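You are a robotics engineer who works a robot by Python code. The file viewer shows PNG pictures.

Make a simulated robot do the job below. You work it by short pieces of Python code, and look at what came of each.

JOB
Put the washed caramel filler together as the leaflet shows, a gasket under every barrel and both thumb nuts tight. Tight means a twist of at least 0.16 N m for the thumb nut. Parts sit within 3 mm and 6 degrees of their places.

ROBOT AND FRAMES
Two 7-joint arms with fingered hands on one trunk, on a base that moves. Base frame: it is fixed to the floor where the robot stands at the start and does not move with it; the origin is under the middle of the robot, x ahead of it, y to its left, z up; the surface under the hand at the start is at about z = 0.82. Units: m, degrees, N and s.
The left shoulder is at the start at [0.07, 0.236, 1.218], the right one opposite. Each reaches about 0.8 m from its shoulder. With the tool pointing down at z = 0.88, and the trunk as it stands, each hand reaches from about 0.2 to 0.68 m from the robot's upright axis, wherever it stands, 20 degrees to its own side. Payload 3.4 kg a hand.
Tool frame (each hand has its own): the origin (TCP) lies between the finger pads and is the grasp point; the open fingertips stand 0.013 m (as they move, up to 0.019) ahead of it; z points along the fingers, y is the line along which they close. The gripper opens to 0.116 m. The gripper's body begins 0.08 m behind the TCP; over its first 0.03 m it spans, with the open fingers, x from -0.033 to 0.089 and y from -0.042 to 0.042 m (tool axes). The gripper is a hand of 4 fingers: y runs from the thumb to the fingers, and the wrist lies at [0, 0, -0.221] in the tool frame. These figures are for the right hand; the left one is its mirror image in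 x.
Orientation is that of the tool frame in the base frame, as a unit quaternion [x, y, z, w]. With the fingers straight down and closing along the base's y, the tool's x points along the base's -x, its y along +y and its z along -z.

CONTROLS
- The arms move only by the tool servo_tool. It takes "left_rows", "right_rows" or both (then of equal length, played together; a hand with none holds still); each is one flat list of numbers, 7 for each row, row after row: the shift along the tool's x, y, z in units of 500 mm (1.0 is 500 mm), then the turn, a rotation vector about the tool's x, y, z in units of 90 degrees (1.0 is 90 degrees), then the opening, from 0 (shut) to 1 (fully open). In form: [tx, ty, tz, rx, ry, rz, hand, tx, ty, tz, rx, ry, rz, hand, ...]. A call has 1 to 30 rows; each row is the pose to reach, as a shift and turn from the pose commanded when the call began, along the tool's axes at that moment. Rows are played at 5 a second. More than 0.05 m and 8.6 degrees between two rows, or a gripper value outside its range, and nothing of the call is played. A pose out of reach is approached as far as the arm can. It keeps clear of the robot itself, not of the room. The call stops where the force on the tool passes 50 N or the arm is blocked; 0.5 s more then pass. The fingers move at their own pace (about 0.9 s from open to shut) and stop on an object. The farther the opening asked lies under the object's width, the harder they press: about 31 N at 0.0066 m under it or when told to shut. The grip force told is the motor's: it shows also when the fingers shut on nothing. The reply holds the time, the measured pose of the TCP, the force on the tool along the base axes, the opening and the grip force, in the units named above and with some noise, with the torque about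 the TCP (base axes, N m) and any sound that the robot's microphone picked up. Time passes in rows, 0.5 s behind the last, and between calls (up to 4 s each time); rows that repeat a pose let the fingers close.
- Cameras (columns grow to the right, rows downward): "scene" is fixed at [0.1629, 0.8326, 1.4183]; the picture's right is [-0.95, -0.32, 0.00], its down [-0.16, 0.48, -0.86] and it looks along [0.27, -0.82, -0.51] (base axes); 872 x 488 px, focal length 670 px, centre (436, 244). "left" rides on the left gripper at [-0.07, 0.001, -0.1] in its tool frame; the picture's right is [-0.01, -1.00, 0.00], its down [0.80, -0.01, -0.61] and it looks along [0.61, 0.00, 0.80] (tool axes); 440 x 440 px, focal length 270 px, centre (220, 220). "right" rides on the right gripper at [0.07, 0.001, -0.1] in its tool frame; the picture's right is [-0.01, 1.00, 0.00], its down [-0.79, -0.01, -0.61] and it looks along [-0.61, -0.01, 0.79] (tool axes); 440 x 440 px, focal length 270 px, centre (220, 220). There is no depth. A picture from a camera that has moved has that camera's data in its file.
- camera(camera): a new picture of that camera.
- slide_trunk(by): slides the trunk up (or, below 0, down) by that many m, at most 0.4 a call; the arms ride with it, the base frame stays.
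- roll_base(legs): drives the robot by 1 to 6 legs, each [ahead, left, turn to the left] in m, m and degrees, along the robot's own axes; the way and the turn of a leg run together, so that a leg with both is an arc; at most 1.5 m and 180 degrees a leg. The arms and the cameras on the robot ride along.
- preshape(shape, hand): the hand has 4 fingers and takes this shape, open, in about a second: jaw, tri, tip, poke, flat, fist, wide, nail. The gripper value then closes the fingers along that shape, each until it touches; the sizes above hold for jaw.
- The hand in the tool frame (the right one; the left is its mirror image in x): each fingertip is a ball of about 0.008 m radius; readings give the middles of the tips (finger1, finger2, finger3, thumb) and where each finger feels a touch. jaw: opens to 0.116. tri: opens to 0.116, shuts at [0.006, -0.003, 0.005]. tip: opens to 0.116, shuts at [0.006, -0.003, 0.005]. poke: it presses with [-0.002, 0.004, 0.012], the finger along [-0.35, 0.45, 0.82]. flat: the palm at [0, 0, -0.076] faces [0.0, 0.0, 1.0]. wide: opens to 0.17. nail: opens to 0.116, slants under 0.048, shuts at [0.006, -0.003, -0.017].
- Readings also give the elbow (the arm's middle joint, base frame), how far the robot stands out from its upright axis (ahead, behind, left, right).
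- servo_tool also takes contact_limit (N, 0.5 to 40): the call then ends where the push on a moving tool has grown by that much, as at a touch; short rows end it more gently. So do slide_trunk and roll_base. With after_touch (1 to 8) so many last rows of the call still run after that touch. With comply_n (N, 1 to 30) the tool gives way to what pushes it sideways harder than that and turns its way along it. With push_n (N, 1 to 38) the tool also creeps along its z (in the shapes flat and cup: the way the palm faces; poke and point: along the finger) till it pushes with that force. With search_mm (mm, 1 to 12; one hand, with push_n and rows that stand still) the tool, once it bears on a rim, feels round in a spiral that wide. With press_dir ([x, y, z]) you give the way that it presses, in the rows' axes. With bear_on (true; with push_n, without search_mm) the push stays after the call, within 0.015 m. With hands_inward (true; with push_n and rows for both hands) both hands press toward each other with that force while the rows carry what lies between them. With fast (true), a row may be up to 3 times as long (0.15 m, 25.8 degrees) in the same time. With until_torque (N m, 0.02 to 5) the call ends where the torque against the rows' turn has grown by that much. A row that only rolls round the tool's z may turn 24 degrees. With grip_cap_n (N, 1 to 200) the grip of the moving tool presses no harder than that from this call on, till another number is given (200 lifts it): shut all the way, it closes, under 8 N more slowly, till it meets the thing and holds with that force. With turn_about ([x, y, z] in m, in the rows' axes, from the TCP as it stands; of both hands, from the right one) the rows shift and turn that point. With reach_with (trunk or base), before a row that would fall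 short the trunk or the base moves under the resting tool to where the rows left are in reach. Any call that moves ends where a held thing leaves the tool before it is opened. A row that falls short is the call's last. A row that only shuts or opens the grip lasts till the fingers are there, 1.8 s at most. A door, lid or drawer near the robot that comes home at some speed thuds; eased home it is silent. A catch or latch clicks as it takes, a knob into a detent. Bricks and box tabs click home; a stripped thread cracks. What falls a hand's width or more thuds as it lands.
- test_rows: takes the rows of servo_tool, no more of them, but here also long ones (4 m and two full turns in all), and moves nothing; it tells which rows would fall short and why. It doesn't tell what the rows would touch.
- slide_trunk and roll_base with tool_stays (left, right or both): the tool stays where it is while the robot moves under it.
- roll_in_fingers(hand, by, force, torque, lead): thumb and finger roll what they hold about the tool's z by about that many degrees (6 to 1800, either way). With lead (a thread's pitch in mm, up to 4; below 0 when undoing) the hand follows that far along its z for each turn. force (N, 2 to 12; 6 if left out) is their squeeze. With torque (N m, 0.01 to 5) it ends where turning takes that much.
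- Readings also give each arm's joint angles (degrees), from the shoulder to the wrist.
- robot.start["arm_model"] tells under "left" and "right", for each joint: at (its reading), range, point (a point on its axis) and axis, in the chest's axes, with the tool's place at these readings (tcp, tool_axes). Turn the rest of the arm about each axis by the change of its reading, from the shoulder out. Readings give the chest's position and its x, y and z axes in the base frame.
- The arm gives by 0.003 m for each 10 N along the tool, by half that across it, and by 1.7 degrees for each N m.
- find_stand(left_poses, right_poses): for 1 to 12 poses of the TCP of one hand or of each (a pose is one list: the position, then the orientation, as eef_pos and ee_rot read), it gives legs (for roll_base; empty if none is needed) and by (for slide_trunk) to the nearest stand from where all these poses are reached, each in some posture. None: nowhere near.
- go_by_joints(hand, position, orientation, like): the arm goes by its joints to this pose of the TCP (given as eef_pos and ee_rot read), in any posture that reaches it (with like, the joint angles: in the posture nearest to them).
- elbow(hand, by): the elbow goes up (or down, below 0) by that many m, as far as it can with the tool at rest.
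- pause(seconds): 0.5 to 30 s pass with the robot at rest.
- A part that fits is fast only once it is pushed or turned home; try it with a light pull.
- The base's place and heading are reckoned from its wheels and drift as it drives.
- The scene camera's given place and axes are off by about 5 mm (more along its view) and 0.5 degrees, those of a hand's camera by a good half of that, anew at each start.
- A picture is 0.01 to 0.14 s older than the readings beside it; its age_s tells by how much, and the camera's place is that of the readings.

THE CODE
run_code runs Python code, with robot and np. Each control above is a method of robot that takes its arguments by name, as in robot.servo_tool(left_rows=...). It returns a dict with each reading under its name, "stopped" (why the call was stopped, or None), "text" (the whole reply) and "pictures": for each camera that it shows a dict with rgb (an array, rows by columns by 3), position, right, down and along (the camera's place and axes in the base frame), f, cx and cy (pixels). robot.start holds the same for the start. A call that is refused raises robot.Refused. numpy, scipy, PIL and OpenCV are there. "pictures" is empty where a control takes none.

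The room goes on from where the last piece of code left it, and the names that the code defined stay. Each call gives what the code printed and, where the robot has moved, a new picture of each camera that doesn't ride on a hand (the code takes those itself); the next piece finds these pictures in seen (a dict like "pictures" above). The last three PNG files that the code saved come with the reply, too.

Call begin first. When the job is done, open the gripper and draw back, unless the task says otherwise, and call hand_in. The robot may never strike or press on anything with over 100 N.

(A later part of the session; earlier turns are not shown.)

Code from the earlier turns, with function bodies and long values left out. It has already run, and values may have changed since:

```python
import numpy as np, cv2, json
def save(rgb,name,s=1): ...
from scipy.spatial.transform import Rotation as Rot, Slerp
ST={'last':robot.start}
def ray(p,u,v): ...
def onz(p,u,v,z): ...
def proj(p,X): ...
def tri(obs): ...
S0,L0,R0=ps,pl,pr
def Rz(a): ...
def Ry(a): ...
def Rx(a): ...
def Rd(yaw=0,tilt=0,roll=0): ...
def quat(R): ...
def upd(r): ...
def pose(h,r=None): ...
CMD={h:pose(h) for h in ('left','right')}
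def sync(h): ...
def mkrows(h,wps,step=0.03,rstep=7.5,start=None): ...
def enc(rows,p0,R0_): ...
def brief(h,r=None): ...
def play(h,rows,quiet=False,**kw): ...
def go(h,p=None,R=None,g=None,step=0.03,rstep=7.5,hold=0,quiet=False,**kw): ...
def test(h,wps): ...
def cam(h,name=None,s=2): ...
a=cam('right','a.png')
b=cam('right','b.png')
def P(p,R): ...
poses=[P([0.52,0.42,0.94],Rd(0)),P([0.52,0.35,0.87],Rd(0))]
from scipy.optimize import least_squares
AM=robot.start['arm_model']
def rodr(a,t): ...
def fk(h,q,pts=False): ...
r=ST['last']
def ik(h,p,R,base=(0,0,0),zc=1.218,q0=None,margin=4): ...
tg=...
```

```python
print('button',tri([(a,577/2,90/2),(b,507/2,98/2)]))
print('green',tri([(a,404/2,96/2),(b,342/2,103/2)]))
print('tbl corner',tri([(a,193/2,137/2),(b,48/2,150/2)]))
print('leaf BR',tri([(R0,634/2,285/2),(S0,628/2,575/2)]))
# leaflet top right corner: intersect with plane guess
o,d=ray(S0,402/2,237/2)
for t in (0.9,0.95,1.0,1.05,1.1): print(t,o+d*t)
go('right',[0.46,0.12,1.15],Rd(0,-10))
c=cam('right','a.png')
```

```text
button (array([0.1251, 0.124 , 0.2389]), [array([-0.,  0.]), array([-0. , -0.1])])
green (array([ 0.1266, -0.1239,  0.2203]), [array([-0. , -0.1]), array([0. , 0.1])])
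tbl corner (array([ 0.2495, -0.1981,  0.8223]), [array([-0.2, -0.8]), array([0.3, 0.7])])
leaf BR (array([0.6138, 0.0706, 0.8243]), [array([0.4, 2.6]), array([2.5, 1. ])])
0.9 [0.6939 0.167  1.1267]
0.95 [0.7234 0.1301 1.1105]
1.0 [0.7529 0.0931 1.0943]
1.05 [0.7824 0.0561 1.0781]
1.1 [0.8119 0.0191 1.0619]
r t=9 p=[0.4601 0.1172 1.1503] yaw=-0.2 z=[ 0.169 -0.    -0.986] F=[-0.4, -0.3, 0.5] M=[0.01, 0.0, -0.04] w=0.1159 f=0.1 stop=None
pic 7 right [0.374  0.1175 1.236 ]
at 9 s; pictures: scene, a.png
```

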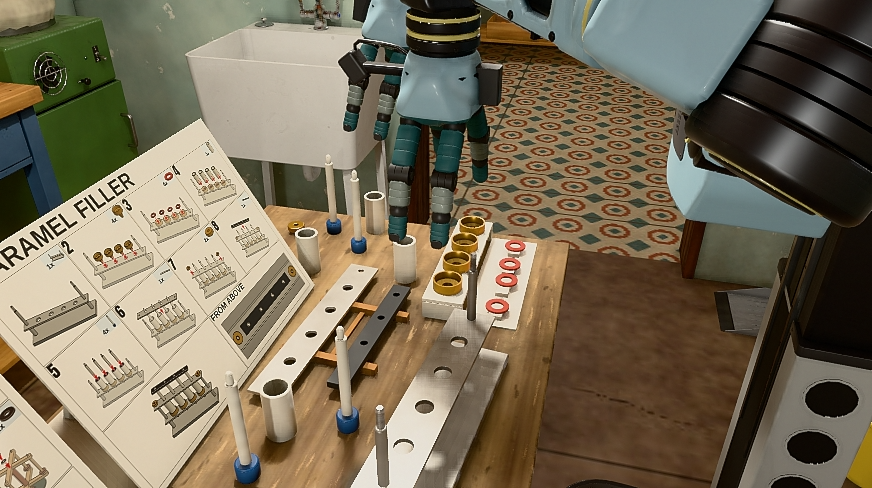

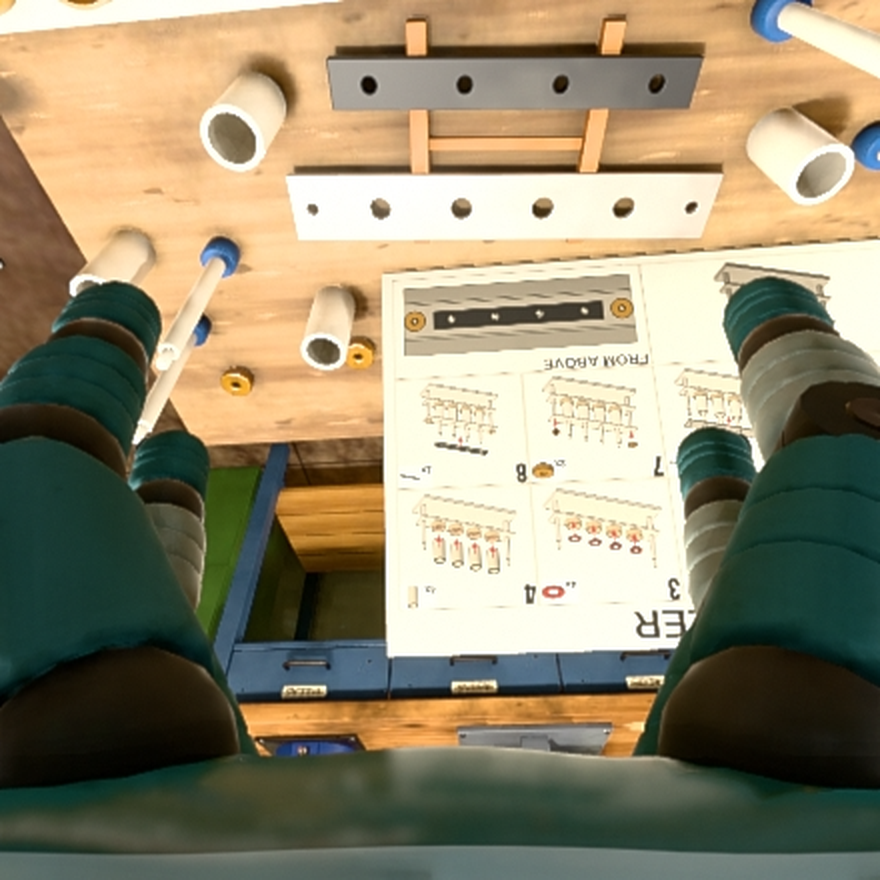

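```python
for n,(u,v) in dict(ch1=(290,510),ch2=(435,505),ch3=(302,553),ch4=(438,550),blk=(532,495),base=(485,340),base2=(700,340)).items(): print(n,onz(L0,u/2,v/2,0.0))
print(onz(L0,485/2,320/2,0.2),onz(L0,540/2,320/2,0.25),onz(L0,650/2,320/2,0.25))
print('leaf TR',tri([(c,387/2,656/2),(S0,402/2,237/2)]))
print('nut2',tri([(c,359/2,353/2),(R0,582/2,378/2)]))
print('nut1',tri([(c,237/2,380/2),(R0,441/2,410/2)]))
tg={'stud2':([0.347,0.435,1.0],90),'h4hi':([0.345,0.385,1.15],90),'h4':([0.345,0.385,0.9],90),'stud1':([0.34,0.16,1.0],90),'h1':([0.34,0.2,0.9],90),'gask':([0.33,-0.14,0.845],90),'cup':([0.4,-0.14,0.86],90),'plate':([0.555,0.165,0.84],90),'nut1':([0.73,-0.085,0.83],30),'nut2':([0.70,0.04,0.83],30),'p1':([0.52,0.42,0.94],90),'p1hi':([0.52,0.42,1.12],90),'b1':([0.52,0.35,0.88],90),'p4':([0.66,-0.104,0.94],30)}
for base,zc in [((0.03,0.2,15),1.218),((0.03,0.2,25),1.218),((0.03,0.15,30),1.218),((0.03,0.25,10),1.218),((0.03,0.12,35),1.2)]:
    print(base,zc)
    for k,(p,y) in tg.items():
        q,e=ik('right',p,Rd(y),base,zc); print('  ',k,np.round(q),round(e,1))
```

```text
ch1 [-0.84    0.7832  0.    ]
ch2 [-0.8152  0.3176  0.    ]
ch3 [-1.0469  0.7752  0.    ]
ch4 [-1.0292  0.3068  0.    ]
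blk [-0.7699  0.0129  0.    ]
base [-0.2339  0.192   0.    ]
base2 [-0.2303 -0.3543  0.    ]
[-0.0866  0.2144  0.2   ] [-0.0627  0.1103  0.25  ] [-0.0612 -0.1076  0.25  ]
leaf TR (array([0.7668, 0.0755, 1.0856]), [array([-0.1,  0.7]), array([0.3, 0.6])])
nut2 (array([0.6914, 0.0392, 0.8292]), [array([0. , 0.2]), array([-0. , -0.2])])
nut1 (array([ 0.7239, -0.0852,  0.8292]), [array([0.2, 0.4]), array([-0.1, -0.4])])
(0.03, 0.2, 15) 1.218
   stud2 [ 92. -11. -91.  78.  92. -89. -77.] 0.0
   h4hi [ 102.   -3.  -74.   85.  101. -106.  -74.] 0.0
   h4 [  82.   -1. -100.   90.   82.  -80.  -73.] 0.0
   stud1 [ 97.  48. -96. 140.  93. -86. -73.] 0.9
   h1 [  79.   37. -101.  130.   72.  -83.  -70.] 0.0
   gask [  63.  116. -107.  138.   65.  -54. -137.] 0.0
   cup [  79.  107. -109.  128.   73.  -65. -142.] 0.0
   plate [  77.   36. -100.   85.   81.  -72. -113.] 0.0
   nut1 [  70.   27.  -72.   11.   78.  -73. -122.] 18.1
   nut2 [ 71.  26. -85.  31.  84. -74. -99.] 0.0
   p1 [  84.  -16.  -94.   35.   89.  -84. -113.] 0.0
   p1hi [ 105.  -19.  -90.   28.  101. -100. -117.] 3.7
   b1 [  80.    3.  -98.   61.   85.  -78. -106.] 0.0
   p4 [ 86.  60. -95.  66.  91. -82. -99.] 0.0
(0.03, 0.2, 25) 1.218
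   stud2 [ 91.   3. -91.  90.  92. -89. -68.] 0.0
   h4hi [ 101.    9.  -74.   96.  103. -107.  -65.] 0.0
   h4 [ 80.  12. -98. 100.  79. -82. -65.] 0.0
   stud1 [ 122.   52. -121.  140.  103.  -75.  -74.] 35.1
   h1 [  83.   50. -107.  139.   71.  -79.  -63.] 0.0
   gask [  50.  129. -108.  139.   65.  -40. -137.] 0.0
   cup [  68.  124. -107.  131.   75.  -56. -145.] 0.0
   plate [  70.   54.  -92.   97.   76.  -74. -109.] 0.0
   nut1 [  69.   49.  -88.   30.   95.  -71. -116.] 0.0
   nut2 [ 70.  50. -89.  56.  87. -71. -89.] 0.0
   p1 [  85.    6.  -94.   61.   88.  -84. -100.] 0.0
   p1hi [ 101.    4.  -83.   56.   95. -102. -102.] 0.0
   b1 [ 79.  21. -96.  78.  82. -78. -97.] 0.0
   p4 [ 89.  79. -99.  77.  92. -80. -97.] 0.0
(0.03, 0.15, 30) 1.218
   stud2 [ 92.  -0. -91.  80.  92. -89. -69.] 0.0
   h4hi [ 102.    6.  -75.   88.  102. -106.  -66.] 0.0
   h4 [ 82.   8. -99.  93.  81. -81. -65.] 0.0
   stud1 [ 120.   48. -117.  140.  102.  -74.  -65.] 21.9
   h1 [  79.   45. -101.  135.   71.  -82.  -58.] 0.0
   gask [  85.  142. -130.  140.   59.  -61. -146.] 21.4
   cup [  65.  126. -108.  137.   70.  -54. -134.] 0.0
   plate [  75.   53.  -99.   97.   78.  -71. -103.] 0.0
   nut1 [  70.   59.  -92.   47.   96.  -68. -104.] 0.0
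   nut2 [ 71.  54. -92.  62.  88. -70. -82.] 0.0
   p1 [  85.    3.  -93.   52.   88.  -84. -101.] 0.0
   p1hi [ 101.   -1.  -84.   45.   94. -102. -104.] 0.0
   b1 [ 80.  19. -97.  72.  84. -78. -95.] 0.0
   p4 [  90.   85. -100.   85.   91.  -80.  -90.] 0.0
(0.03, 0.25, 10) 1.218
   stud2 [ 92.  -7. -91.  87.  92. -89. -76.] 0.0
   h4hi [ 101.    1.  -73.   93.  103. -106.  -74.] 0.0
   h4 [ 80.   3. -98.  97.  79. -83. -74.] 0.0
   stud1 [ 113.   51. -111.  140.   98.  -78.  -84.] 8.7
   h1 [  80.   43. -102.  133.   72.  -81.  -77.] 0.0
   gask [  68.  113. -106.  130.   71.  -56. -149.] 0.0
   cup [  78.  103. -106.  120.   78.  -65. -151.] 0.0
   plate [  77.   36. -100.   84.   81.  -72. -120.] 0.0
   nut1 [  71.   26.  -69.   11.   74.  -71. -125.] 37.7
   nut2 [  72.   14.  -75.   11.   76.  -74. -113.] 5.9
   p1 [  85.  -10.  -95.   48.   89.  -84. -112.] 0.0
   p1hi [ 102.  -14.  -83.   40.   95. -102. -115.] 0.0
   b1 [  80.    6.  -98.   67.   84.  -78. -108.] 0.0
   p4 [  85.   52.  -92.   53.   91.  -83. -109.] 0.0
(0.03, 0.12, 35) 1.2
   stud2 [ 93.   1. -90.  77.  93. -91. -69.] 0.0
   h4hi [ 104.    7.  -75.   83.  103. -108.  -65.] 0.0
   h4 [ 85.  10. -99.  91.  85. -81. -63.] 0.0
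   stud1 [ 116.   51. -109.  140.  103.  -80.  -60.] 18.2
   h1 [  82.   46. -100.  135.   75.  -83.  -54.] 0.0
   gask [  78.  143. -126.  140.   65.  -56. -145.] 44.5
   cup [  97.  143. -123.  140.   65.  -77. -143.] 12.0
   plate [  79.   57. -101.  101.   80.  -72.  -99.] 0.0
   nut1 [ 74.  69. -97.  58.  97. -68. -97.] 0.0
   nut2 [ 77.  61. -99.  69.  91. -69. -76.] 0.0
   p1 [ 86.   5. -92.  50.  88. -86. -99.] 0.0
   p1hi [ 103.   -1.  -84.   39.   94. -104. -104.] 0.0
   b1 [ 81.  22. -95.  73.  85. -80. -93.] 0.0
   p4 [ 92.  92. -99.  91.  90. -83. -86.] 0.0
at 9 s; pictures: none, as the robot has not moved
```

```python
sync('left')
test('left',[([0.25,0.45,1.14],Rd(0),None),([0.12,0.52,1.05],Rd(0),None),([0.10,0.50,0.85],Rd(0),None),([0.10,0.42,0.70],Rd(0),None)])
q=ST['last']['left_joint angles']
for p in ([0.25,0.45,1.14],[0.12,0.52,1.05],[0.10,0.50,0.85],[0.10,0.42,0.70]):
    q,e=ik('left',p,Rd(0),q0=q); print(np.round(q),e,fk('left',q,True)[2][3])
```

```text
left hand would fall short: row 2, 3, 4 (row 2: joint 2, 6 at its end (1 is at the shoulder); short by 0.006 m and 0.0 degrees; another posture of the arm reaches the last pose; with reach_with the robot looks for a place from which the rows are in reach)
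left fingertips at the last pose, as now bent (base frame): [[0.119, 0.485, 0.696], [0.081, 0.485, 0.696], [0.081, 0.353, 0.696], [0.119, 0.353, 0.696]]
[ 57. 128. -42. 125. -61.  95. -83.] 0.012226610464890838 [-0.0519  0.4607  0.1028]
[ 104.  143.  -83.  128.  -89.  111. -106.] 16.41015116177848 [-0.1292  0.4223 -0.0444]
[  77.  143. -119.  128. -106.   56. -103.] 0.0001939504530357579 [-0.1344  0.4196  0.031 ]
[  62.   97. -142.  117. -156.   25.  -28.] 0.0061380471518203625 [ 0.0406  0.5083 -0.0109]
at 9 s; pictures: scene
```

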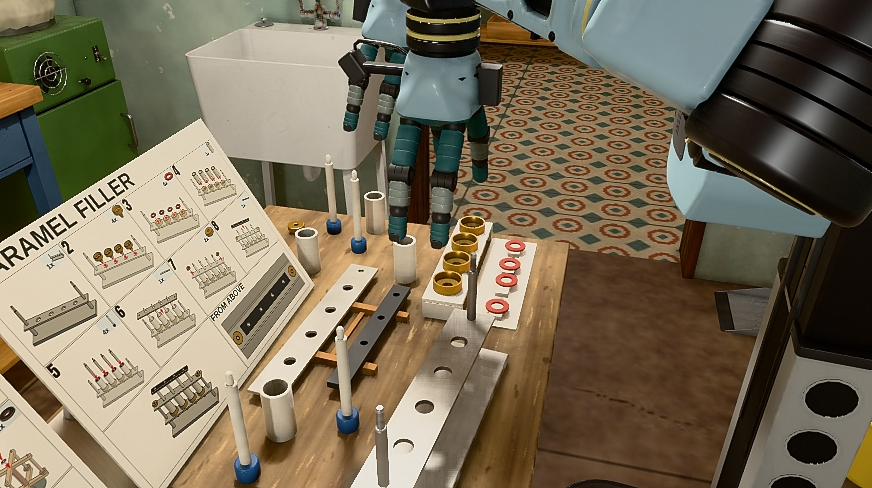

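```python
W=[[0.30,0.50,1.14],[0.10,0.63,1.08],[0.04,0.62,0.80],[0.04,0.45,0.58]]
test('left',[(p,Rd(0),None) for p in W])
q=ST['last']['left_joint angles']
for p in W:
    q,e=ik('left',p,Rd(0),q0=q); print(np.round(q),e,fk('left',q,True)[2][3])
print(fk('left',[-20,20,0,40,0,0,0]))
```

```text
left hand would fall short: row 4 (row 4: joint 3 at its end (1 is at the shoulder); short by 0.135 m and 0.0 degrees; another posture of the arm reaches the last pose; with reach_with the robot looks for a place from which the rows are in reach)
left fingertips at the last pose, as now bent (base frame): [[0.059, 0.515, 0.576], [0.021, 0.515, 0.576], [0.021, 0.383, 0.576], [0.059, 0.383, 0.576]]
[ 40. 124. -34. 109. -63.  92. -91.] 0.0007229950363230022 [-0.0027  0.4715  0.1219]
[  78.  141.  -75.  103.  -79.   96. -127.] 0.0017103655721877995 [-0.1243  0.4268  0.0472]
[  88.  137. -126.   95.  -92.   52. -132.] 0.002266940662188197 [-0.1181  0.4379 -0.01  ]
[ 101.  143. -143.  102. -107.   53. -122.] 162.26440649075857 [-0.1322  0.4134 -0.0633]
(array([ 0.1691,  0.473 , -0.7296]), array([[ 0.1159,  0.9257,  0.36  ],
       [ 0.9394, -0.2199,  0.263 ],
       [ 0.3226,  0.3077, -0.8951]]))
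at 9 s; pictures: scene
```

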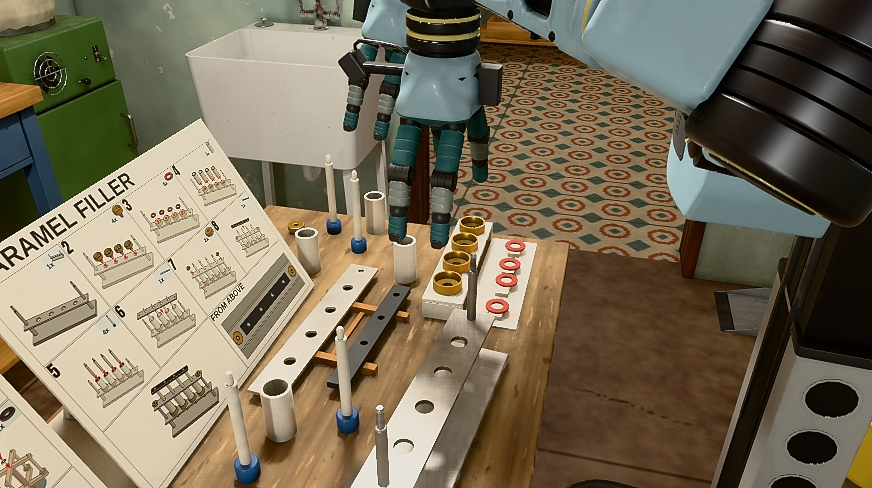

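```python
go('left',W[0],Rd(0))
l1=cam('left','a.png')
go('left',W[1],Rd(0))
l2=cam('left','b.png')
print(ST['last']['left_joint angles'],ST['last']['left_elbow'])
```

```text
l t=11 p=[0.3018 0.5007 1.1405] yaw=0.1 z=[ 0.    -0.006 -1.   ] F=[0.0, -0.4, 0.2] M=[-0.01, 0.01, 0.01] w=0.116 f=0.0 stop=None
pic 8 left [0.3711 0.5023 1.2406]
l t=14 p=[0.0976 0.6272 1.0812] yaw=-0.0 z=[-0.002  0.002 -1.   ] F=[0.5, 0.1, 0.6] M=[0.01, -0.04, 0.01] w=0.116 f=0.1 stop=None
pic 9 left [0.1684 0.6284 1.1803]
[66.5, 146.2, -74.4, 104.9, -70.9, 86.8, -129.2] [-0.1218, 0.4097, 1.3125]
at 14 s; pictures: scene, a.png, b.png
```

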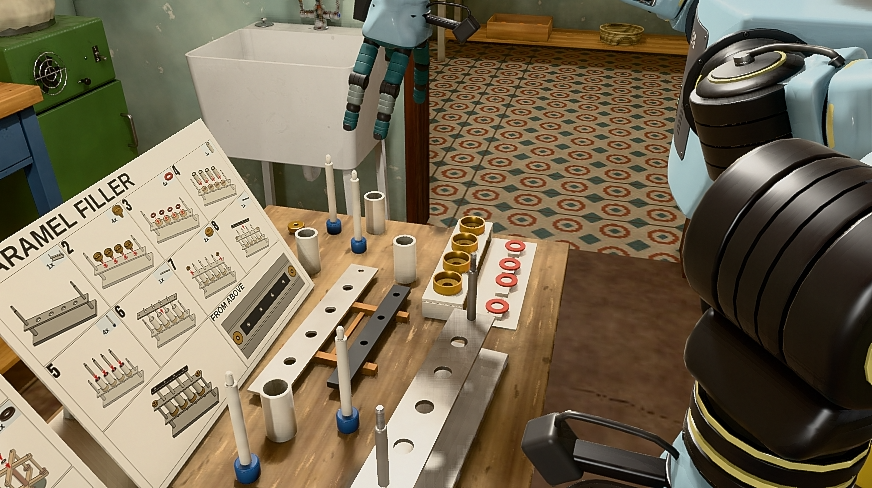

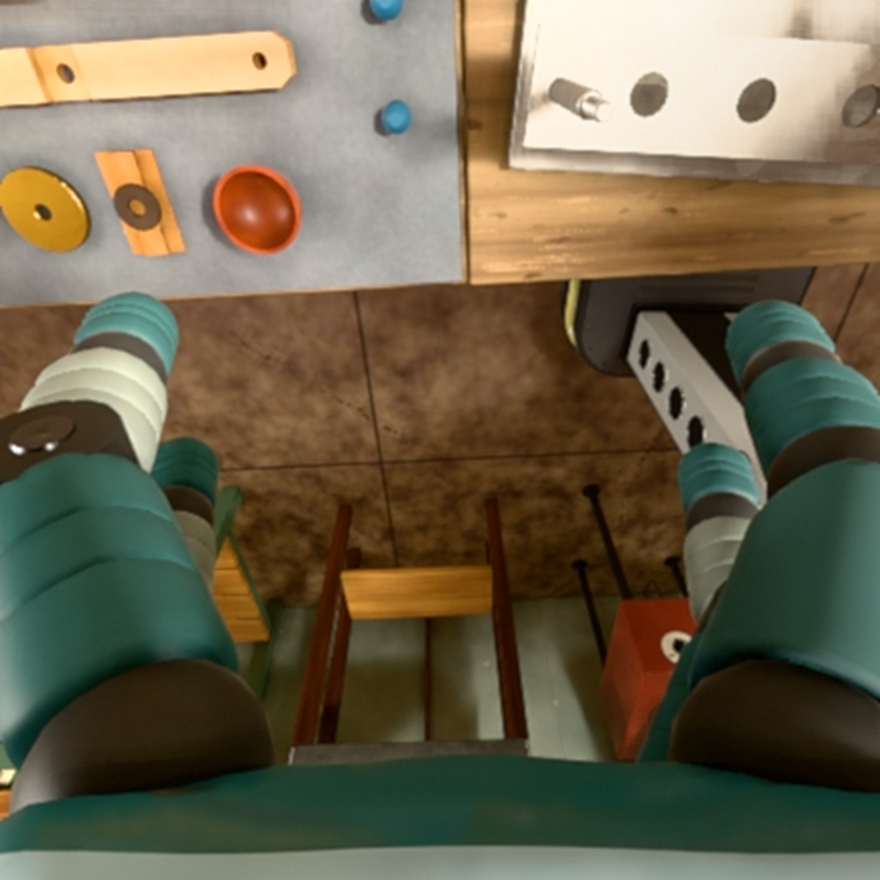

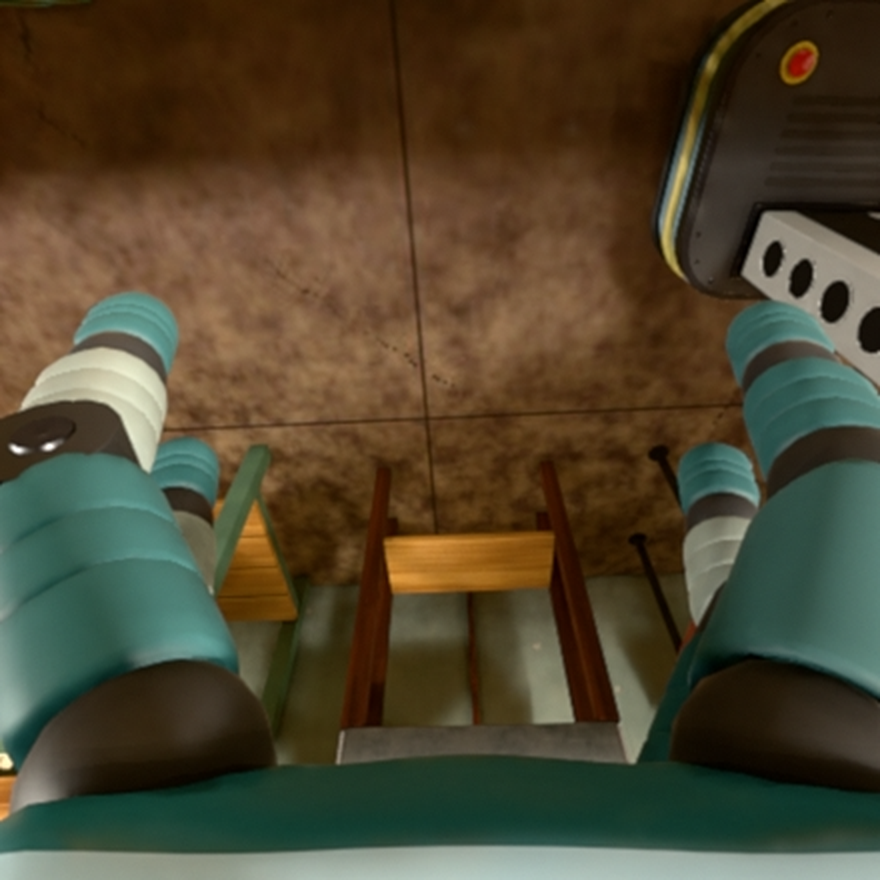

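```python
go('left',[0.0,0.64,0.85],Rd(0))
print(ST['last']['left_joint angles'],ST['last']['left_elbow'])
q,e=ik('left',[0.02,0.48,0.58],Rd(0),q0=[-40,25,0,60,0,10,-90]); print(np.round(q),e)
try:
    r=upd(robot.go_by_joints(hand='left',position=[0.02,0.48,0.58],orientation=quat(Rd(0)),like=[float(x) for x in q])); sync('left'); brief('left'); print(r['left_joint angles'],r['left_elbow'],r['stands out'])
except robot.Refused as e: print(e)
```

```text
l t=16 p=[0.0643 0.63   1.0024] yaw=0.2 z=[ 0.    -0.002 -1.   ] F=[0.4, -0.2, 0.2] M=[0.02, -0.02, 0.0] w=0.116 f=0.0 stop=None
[122.0, 146.8, -88.4, 106.3, -111.8, 115.2, -135.5] [-0.1115, 0.4107, 1.1085]
[ -53.   56.  -19.   78. -122.   15.  -90.] 0.0019964601433766498
l t=18 p=[0.2001 0.5229 0.8356] yaw=-14.4 z=[-0.313  0.085 -0.946] F=[-0.4, 0.0, 1.8] M=[0.17, -0.01, 0.02] w=0.116 f=0.1 stop=stopped (left hand): the force on the tool passed its limit at 92 N (the readings are from after the stop); the commanded pose is now the measured one
[26.7, 106.2, -72.0, 111.6, -93.9, 62.6, -93.9] [0.0553, 0.5063, 1.2651] [0.489, 0.263, 0.604, 0.294]
at 18 s; hardest force stop 92 N; pictures: scene
```

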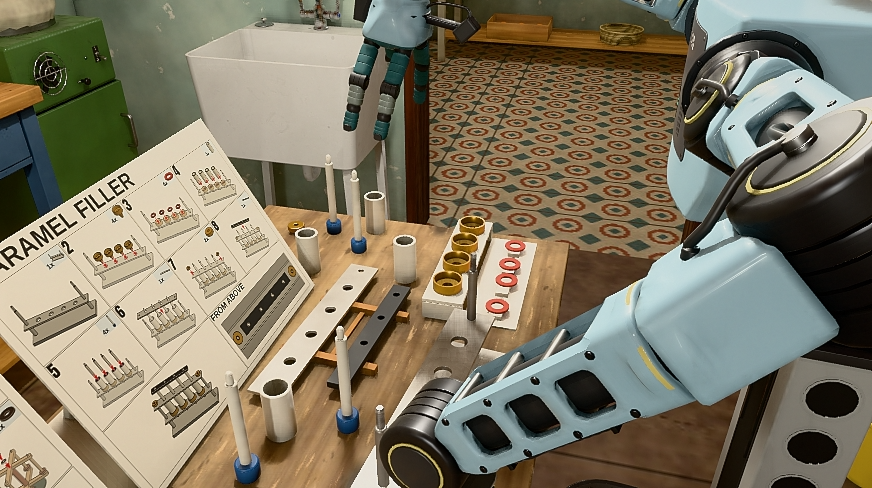

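```python
print(ST['last']['text'])
l3=cam('left','a.png')
sync('left')
p,R=pose('left')
go('left',p+[0.0,0,0.12],R,step=0.02,contact_limit=10)
test('left',[(W[0],Rd(0),None)])
```

```text
t: 18.4
left_eef_pos: [0.2001, 0.5229, 0.8356]
left_ee_rot: [0.123, 0.979, 0.023, -0.163]
left_contact_force: [-0.4, 0.0, 1.8]
left_moment: [0.17, -0.01, 0.02]
left_grip_width: 0.116
left_finger_force: 0.1
left_shape: jaw
left_fingertips: [[-0.019, 0.0674, 0.0042], [0.019, 0.0652, 0.0052], [0.0184, -0.0658, 0.0055], [-0.0194, -0.0665, 0.0054]]
left_touch: [[-0.0199, 0.0692, 0.0108], -, -, -]
left_joint angles: [26.7, 106.2, -72.0, 111.6, -93.9, 62.6, -93.9]
left_elbow: [0.0553, 0.5063, 1.2651]
right_eef_pos: [0.4604, 0.1169, 1.1503]
right_ee_rot: [0.002, 0.996, 0.001, 0.086]
right_contact_force: [0.9, -0.4, 0.1]
right_moment: [0.01, 0.01, -0.02]
right_grip_width: 0.1159
right_finger_force: 0.0
right_shape: jaw
right_fingertips: [[0.0198, 0.0667, 0.0049], [-0.0193, 0.0664, 0.0048], [-0.0193, -0.0659, 0.0051], [0.0187, -0.0659, 0.005]]
right_joint angles: [108.5, -8.5, -83.6, 65.2, 95.5, -98.0, -15.3]
right_elbow: [0.3223, -0.1667, 1.3057]
trunk travel left (down, up): [-0.724, 0.216]
robot x, y, heading: [0.0011, 0.0014, 0.1]
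stands out: [0.489, 0.263, 0.604, 0.294]
chest position: [0.0024, 0.0018, 1.2174]
chest axes: [[1.0, 0.0001, -0.0018], [-0.0001, 1.0, -0.002], [0.0018, 0.002, 1.0]]
stops so far: 1, the hardest at 92 N
stopped (left hand): the force on the tool passed its limit at 92 N (the readings are from after the stop); the commanded pose is now the measured one
pic 10 left [0.2948 0.4996 0.908 ]
l t=24 p=[0.2003 0.5236 0.9555] yaw=-14.6 z=[-0.311  0.084 -0.947] F=[-0.8, 0.2, -0.2] M=[-0.01, 0.0, 0.03] w=0.116 f=0.0 stop=None
every row is in reach
left fingertips at the last pose, as now bent (base frame): [[0.319, 0.566, 1.135], [0.281, 0.567, 1.135], [0.281, 0.435, 1.135], [0.319, 0.434, 1.135]]
at 24 s; pictures: scene, a.png
```

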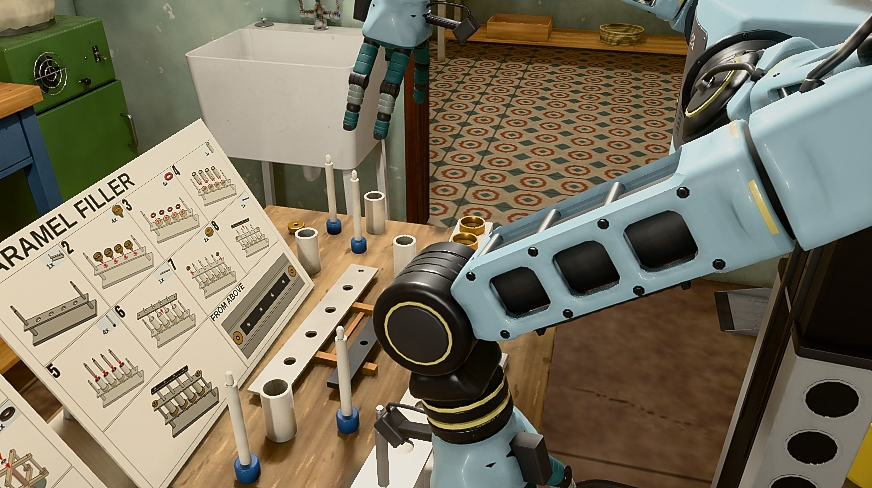

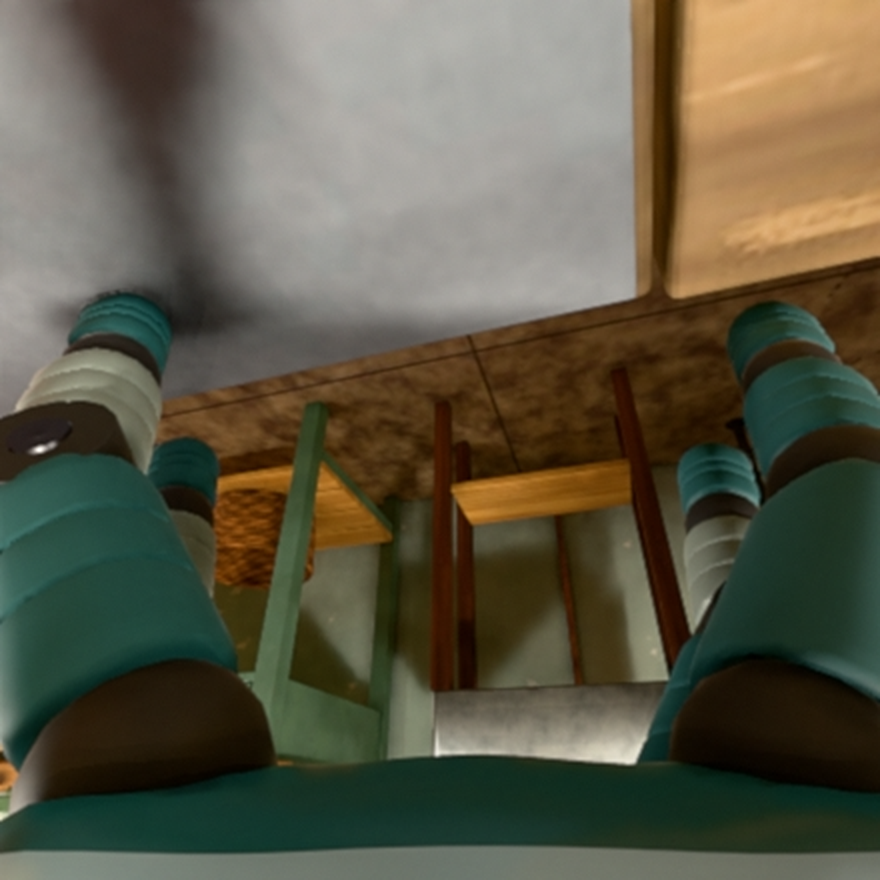

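```python
p,R=pose('left')
go('left',p+[0.02,0,0.12],R,step=0.025)
go('left',W[0],Rd(0))
l4=cam('left','a.png')
print(ST['last']['left_joint angles'],ST['last']['left_elbow'])
for uv in [(465,283),(0,305),(810,268)]: print(onz(l1,uv[0]/2,uv[1]/2,0.82))
```

```text
l t=25 p=[0.219  0.5236 1.0748] yaw=-14.6 z=[-0.312  0.082 -0.947] F=[-0.9, -0.3, 0.5] M=[0.0, 0.03, -0.02] w=0.116 f=0.0 stop=None
l t=27 p=[0.2986 0.4996 1.1401] yaw=0.1 z=[-0.002 -0.004 -1.   ] F=[0.4, 0.2, 0.6] M=[-0.05, -0.03, 0.01] w=0.116 f=0.1 stop=None
pic 11 left [0.3689 0.5023 1.2399]
[40.1, 125.4, -33.6, 110.6, -61.2, 91.3, -90.7] [-0.0061, 0.4696, 1.3431]
[0.2081 0.4798 0.82  ]
[0.187  0.8608 0.82  ]
[0.222  0.2078 0.82  ]
at 27 s; pictures: scene, a.png
```

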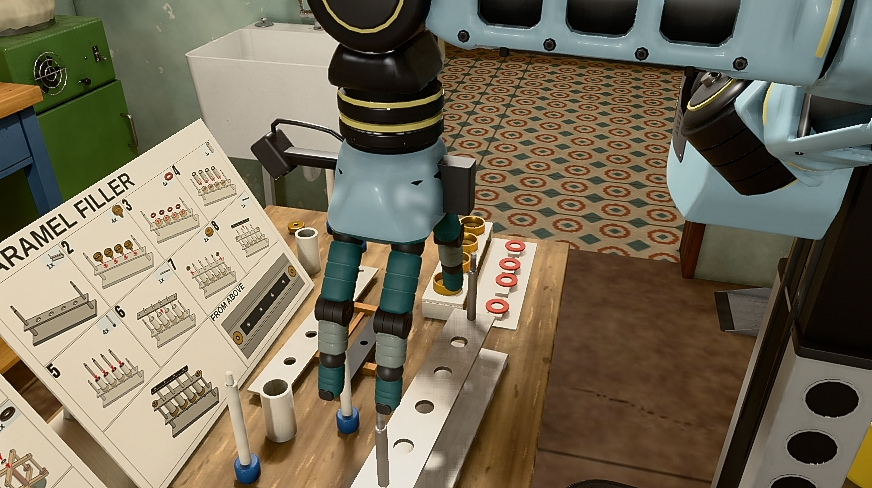

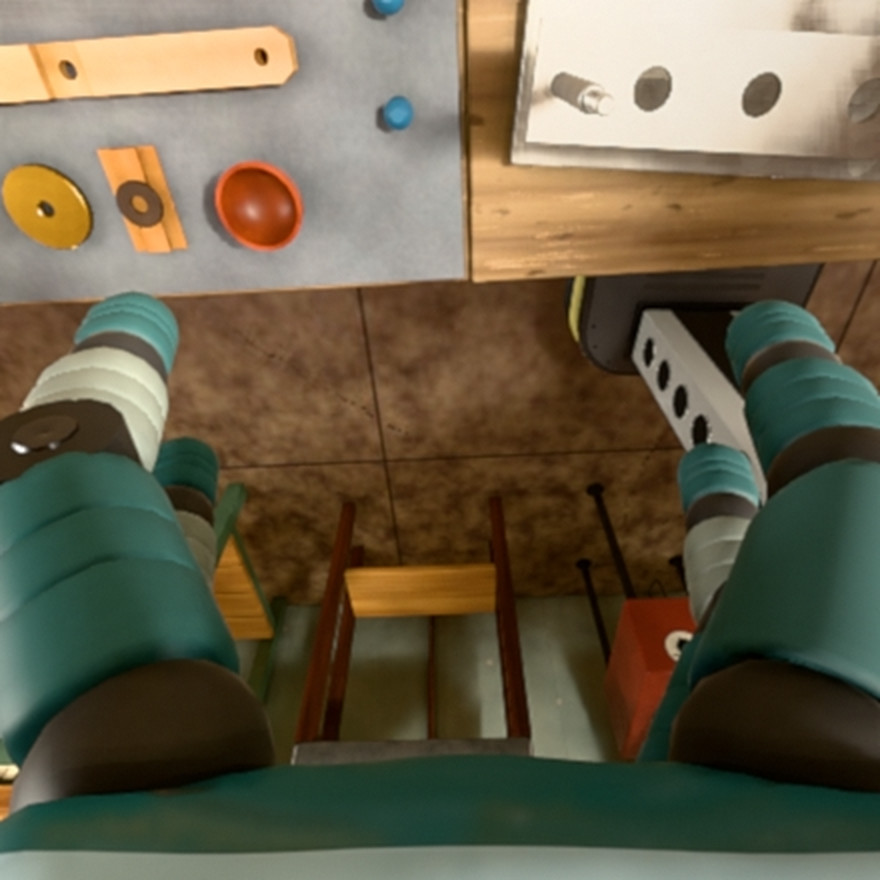

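```python
class Short(Exception): pass
_play=play
def play(h,rows,quiet=False,**kw):
    r=_play(h,rows,quiet,**kw)
    if not r['stopped'] and not any(k in kw for k in('push_n','comply_n','search_mm','turn_about')):
        p,R=pose(h); e=np.linalg.norm(p-CMD[h][0]); ea=np.degrees(Rot.from_matrix(R.T@CMD[h][1]).magnitude())
        if e>0.012 or ea>4 or 'short' in r['text']:
            print(r['text'][-400:]); sync(h); raise Short(f'{e:.4f} {ea:.1f}')
    if r['stopped'] and not any(k in kw for k in('contact_limit','until_torque','push_n','search_mm')): raise Short(r['stopped'])
    return r
r=upd(robot.roll_base(legs=[[-0.35,0,0]])); sync('left'); sync('right'); print(r['robot x, y, heading'],r['stopped']); brief('left'); brief('right')
```

```text
[-0.3597, -0.0021, 0.2] None
l t=30 p=[-0.06    0.4995  1.141 ] yaw=0.3 z=[-0.002 -0.002 -1.   ] F=[-0.2, 0.4, 0.0] M=[0.02, -0.04, 0.01] w=0.116 f=0.1 stop=None
r t=30 p=[0.1011 0.1176 1.151 ] yaw=0.0 z=[ 0.173  0.002 -0.985] F=[-0.2, -0.8, 0.0] M=[0.01, 0.03, 0.0] w=0.1159 f=0.1 stop=None
at 29 s; pictures: scene
```

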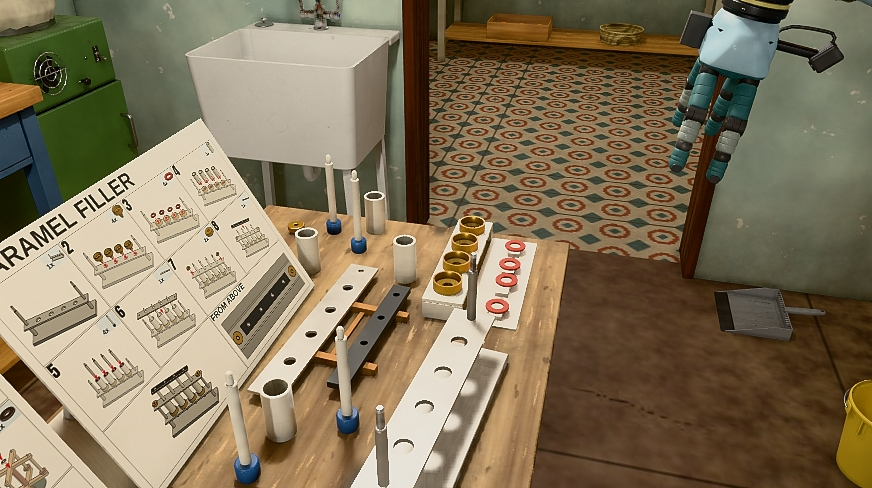

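```python
qa=np.array(ST['last']['left_joint angles']); ch=np.array(ST['last']['chest position'])
qb,e=ik('left',[0.03,0.46,0.56],Rd(0),q0=[-35,25,0,60,-120,15,-70]); print(np.round(qb),e)
for s in np.linspace(0,1,9):
    p,R,PP=fk('left',qa+(qb-qa)*s,True); print(round(s,2),p+ch,PP[3]+ch,PP[5]+ch)
```

```text
[ -48.   49.  -18.   75. -128.   19.  -90.] 0.0003034265380915477
0.0 [-0.0622  0.4994  1.142 ] [-0.3649  0.4702  1.3427] [-0.0622  0.4995  1.3635]
0.12 [-0.0094  0.5125  1.0777] [-0.3197  0.4907  1.3205] [-0.0161  0.5083  1.2991]
0.25 [0.0254 0.5188 0.999 ] [-0.2856  0.5045  1.2842] [0.0123 0.5148 1.2201]
0.38 [0.0365 0.5198 0.9103] [-0.2667  0.5112  1.2386] [0.0184 0.5185 1.131 ]
0.5 [0.02   0.5168 0.8176] [-0.2654  0.5108  1.1894] [-0.0008  0.5186  1.0382]
0.62 [-0.0262  0.5103  0.7282] [-0.2817  0.5031  1.1429] [-0.047   0.5141  0.9487]
0.75 [-0.1017  0.5001  0.6498] [-0.3137  0.4885  1.1048] [-0.1192  0.504   0.8706]
0.88 [-0.2037  0.485   0.5904] [-0.3576  0.4673  1.08  ] [-0.2144  0.4873  0.8117]
1.0 [-0.3265  0.4633  0.5574] [-0.4081  0.44    1.0717] [-0.3265  0.4632  0.7789]
at 29 s; pictures: none, as the robot has not moved
```

```python
pt=fk('left',qb)[0]+ch
try:
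    r=upd(robot.go_by_joints(hand='left',position=[float(x) for x in pt],orientation=quat(Rd(0)),like=[float(x) for x in qb])); sync('left'); brief('left'); print(r['left_joint angles'],r['left_elbow'],r['stands out'])
except robot.Refused as e: print(e)
```

```text
l t=32 p=[-0.327   0.4627  0.5567] yaw=-0.1 z=[ 0.004 -0.002 -1.   ] F=[0.4, 0.1, -0.9] M=[0.02, -0.02, -0.06] w=0.116 f=0.1 stop=None
[-47.8, 50.4, -19.4, 75.0, -128.1, 17.6, -89.1] [-0.4047, 0.439, 1.0753] [0.489, 0.263, 0.539, 0.294]
at 32 s; pictures: scene
```

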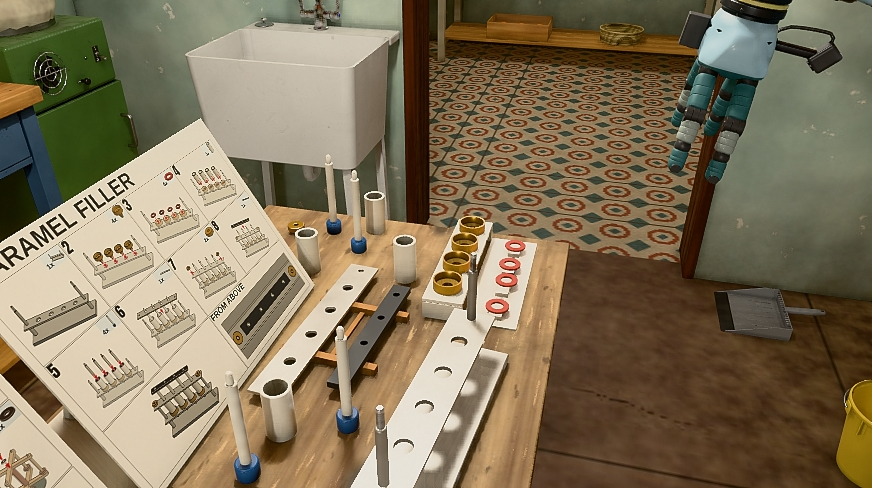

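```python
p,R=CMD['left']
test('left',[(p,Rd(80),None),(p,Rd(160),None)])
test('left',[(p,Rd(-80),None),(p,Rd(-160),None)])
for y in (80,-80): print(np.round(ik('left',p,Rd(y),base=(-0.36,0,0))[0]))
```

```text
every row is in reach
left fingertips at the last pose, as now bent (base frame): [[-0.367, 0.408, 0.552], [-0.331, 0.395, 0.552], [-0.286, 0.519, 0.552], [-0.322, 0.532, 0.553]]
left hand would fall short: row 2 (row 2: joint 5, 7 at its end (1 is at the shoulder); short by 0.001 m and 16.0 degrees; another posture of the arm reaches the last pose; with reach_with the robot looks for a place from which the rows are in reach)
left fingertips at the last pose, as now bent (base frame): [[-0.322, 0.395, 0.552], [-0.286, 0.408, 0.552], [-0.331, 0.532, 0.553], [-0.367, 0.519, 0.553]]
[ -49.   36.   -1.   74. -127.   28.  -30.]
[ -31.   62.  -51.   74. -148.    9. -128.]
at 32 s; pictures: scene
```

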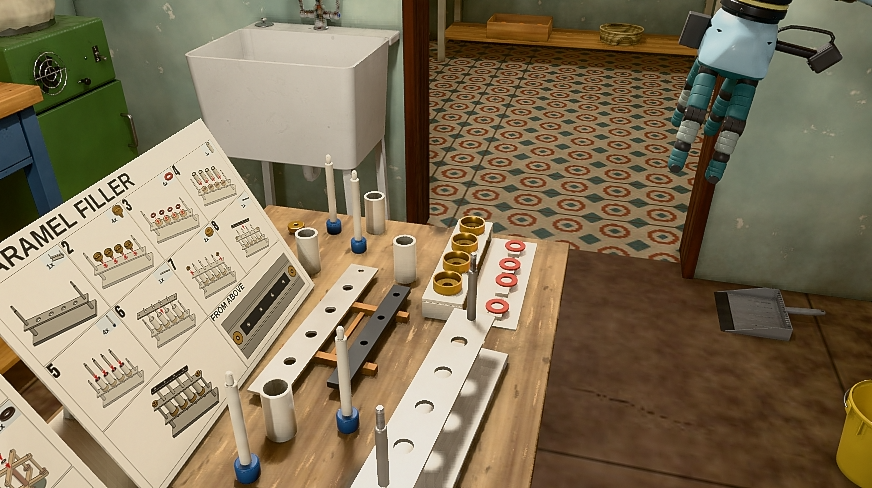

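```python
go('left',p,Rd(80)); go('left',p,Rd(170))
l5=cam('left','a.png')
print(ST['last']['left_joint angles'],ST['last']['stands out'])
```

```text
l t=35 p=[-0.3273  0.4626  0.5569] yaw=80.0 z=[-0.01   0.002 -1.   ] F=[0.6, -0.7, -0.3] M=[0.02, -0.03, -0.01] w=0.116 f=0.1 stop=None
l t=39 p=[-0.3268  0.4623  0.5565] yaw=169.9 z=[-0.006 -0.003 -1.   ] F=[-0.1, -0.2, -0.3] M=[-0.01, -0.02, 0.0] w=0.116 f=0.0 stop=None
pic 12 left [-0.3933  0.4758  0.6575]
[-41.8, 8.7, 32.9, 74.7, -141.9, 47.8, 30.7] [0.489, 0.263, 0.542, 0.294]
at 39 s; pictures: scene, a.png
```

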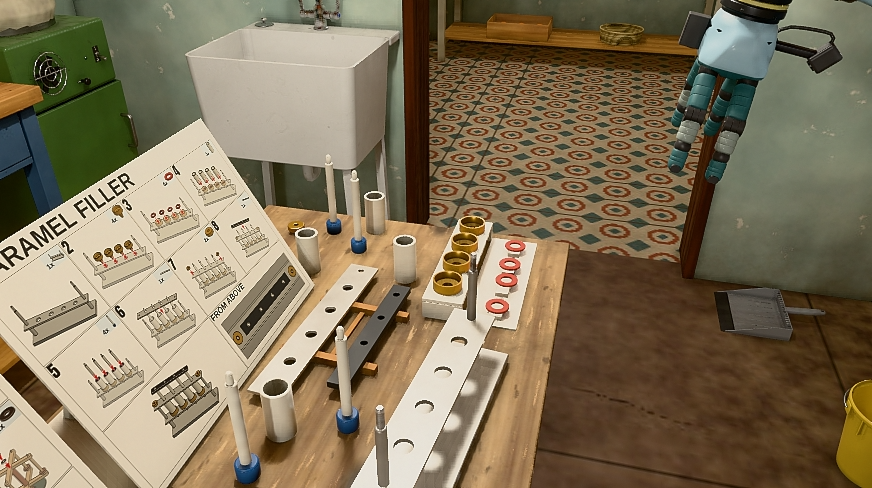

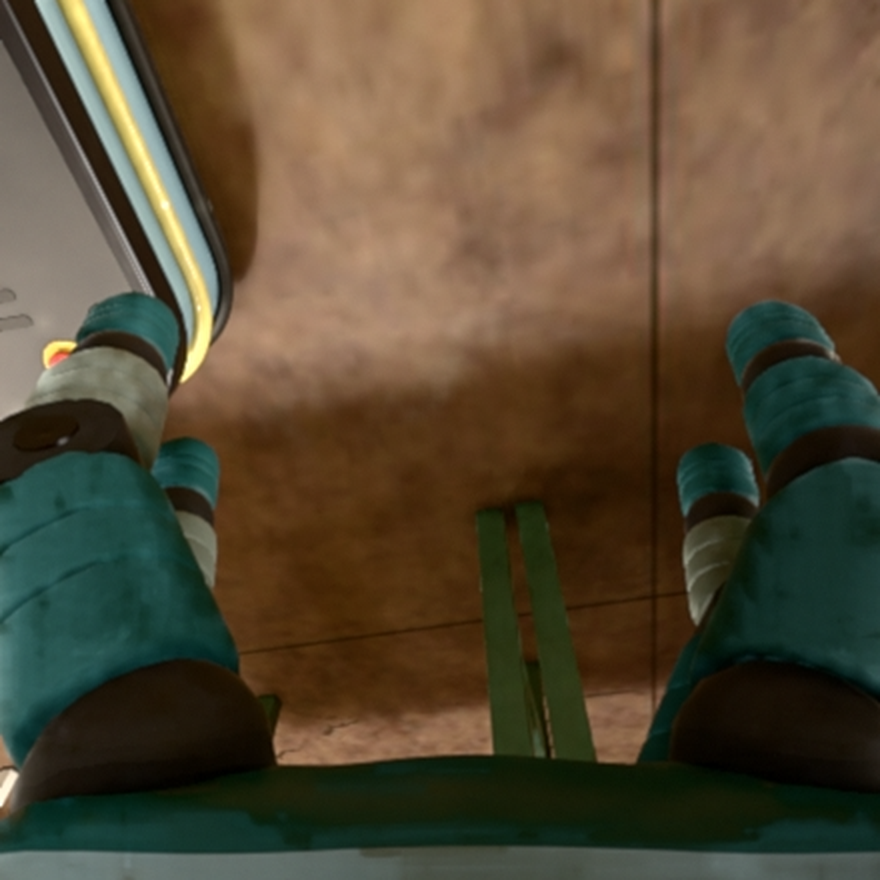

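```python
for uv in [(477,513),(503,510),(517,505),(543,502),(270,695)]: print(onz(l5,uv[0]/2,uv[1]/2,0.0))
for uv in [(130,0),(200,170),(230,280),(215,340)]: print(onz(l5,uv[0]/2,uv[1]/2,0.08)-[-0.36,0,0])
for uv in [(770,0),(700,70),(660,170),(652,230),(680,290)]: print(onz(l2,uv[0]/2,uv[1]/2,0.08))
```

```text
[0.2598 0.4263 0.    ]
[0.2599 0.4705 0.    ]
[0.2522 0.4948 0.    ]
[0.2524 0.5381 0.    ]
[ 0.7784 -0.1351  0.    ]
[-0.0973  0.2235  0.08  ]
[0.0333 0.2254 0.08  ]
[0.142  0.2105 0.08  ]
[0.2076 0.1642 0.08  ]
[0.2048 0.1084 0.08  ]
[0.1128 0.1915 0.08  ]
[-0.0406  0.2197  0.08  ]
[-0.1485  0.2079  0.08  ]
[-0.271   0.1184  0.08  ]
at 39 s; pictures: none, as the robot has not moved
```

```python
r=upd(robot.roll_base(legs=[[0,0.125,0],[0,0,15],[0.25,0,0]])); print(r['robot x, y, heading'],r['stopped'])
x,y,th=r['robot x, y, heading']; d=Rz(-th)@np.array([0-x,0.22-y,0])
print(d)
r=upd(robot.roll_base(legs=[[float(d[0]),float(d[1]),0]],contact_limit=10)); print(r['robot x, y, heading'],r['stopped'])
sync('left'); sync('right'); brief('left'); brief('right')
```

```text
[-0.1158, 0.1911, 15.3] None
[ 0.1193 -0.0027  0.    ]
[0.0004, 0.2237, 15.4] None
l t=46 p=[-0.0871  0.6799  0.5562] yaw=-175.1 z=[-0.004 -0.006 -1.   ] F=[-0.3, -0.2, 0.8] M=[-0.03, 0.01, 0.0] w=0.116 f=0.1 stop=None
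r t=46 p=[0.414  0.458  1.1494] yaw=15.1 z=[ 0.167  0.044 -0.985] F=[0.9, -0.3, 0.2] M=[0.01, 0.03, 0.01] w=0.1159 f=0.1 stop=None
at 46 s; pictures: scene
```

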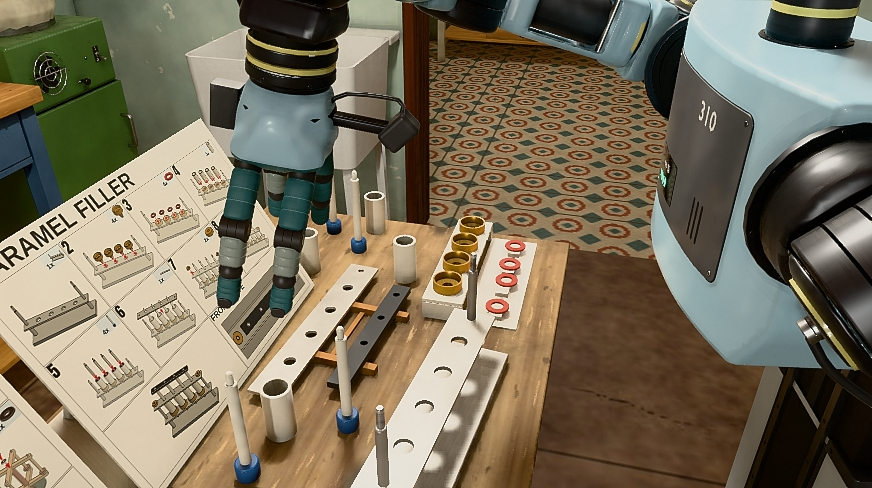

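```python
BASE=ST['last']['robot x, y, heading']
go('right',[0.52,0.32,1.10],Rd(0,-15))
p1=cam('right'); save(p1['rgb'][::-1,::-1],'a.png',2.5)
go('right',[0.55,0.19,1.07],Rd(0,-15))
p2=cam('right'); save(p2['rgb'][::-1,::-1],'b.png',2.5)
```

```text
r t=48 p=[0.5202 0.3198 1.1013] yaw=0.0 z=[ 0.256  0.004 -0.967] F=[0.5, 0.0, -0.3] M=[0.0, 0.0, 0.01] w=0.1159 f=0.1 stop=None
pic 13 right [0.4276 0.3198 1.1792]
r t=50 p=[0.5502 0.1903 1.0691] yaw=-0.1 z=[ 0.256  0.006 -0.967] F=[0.3, 0.6, -0.1] M=[0.0, 0.02, -0.03] w=0.1159 f=0.2 stop=None
pic 14 right [0.4583 0.1887 1.1477]
at 50 s; pictures: scene, a.png, b.png
```

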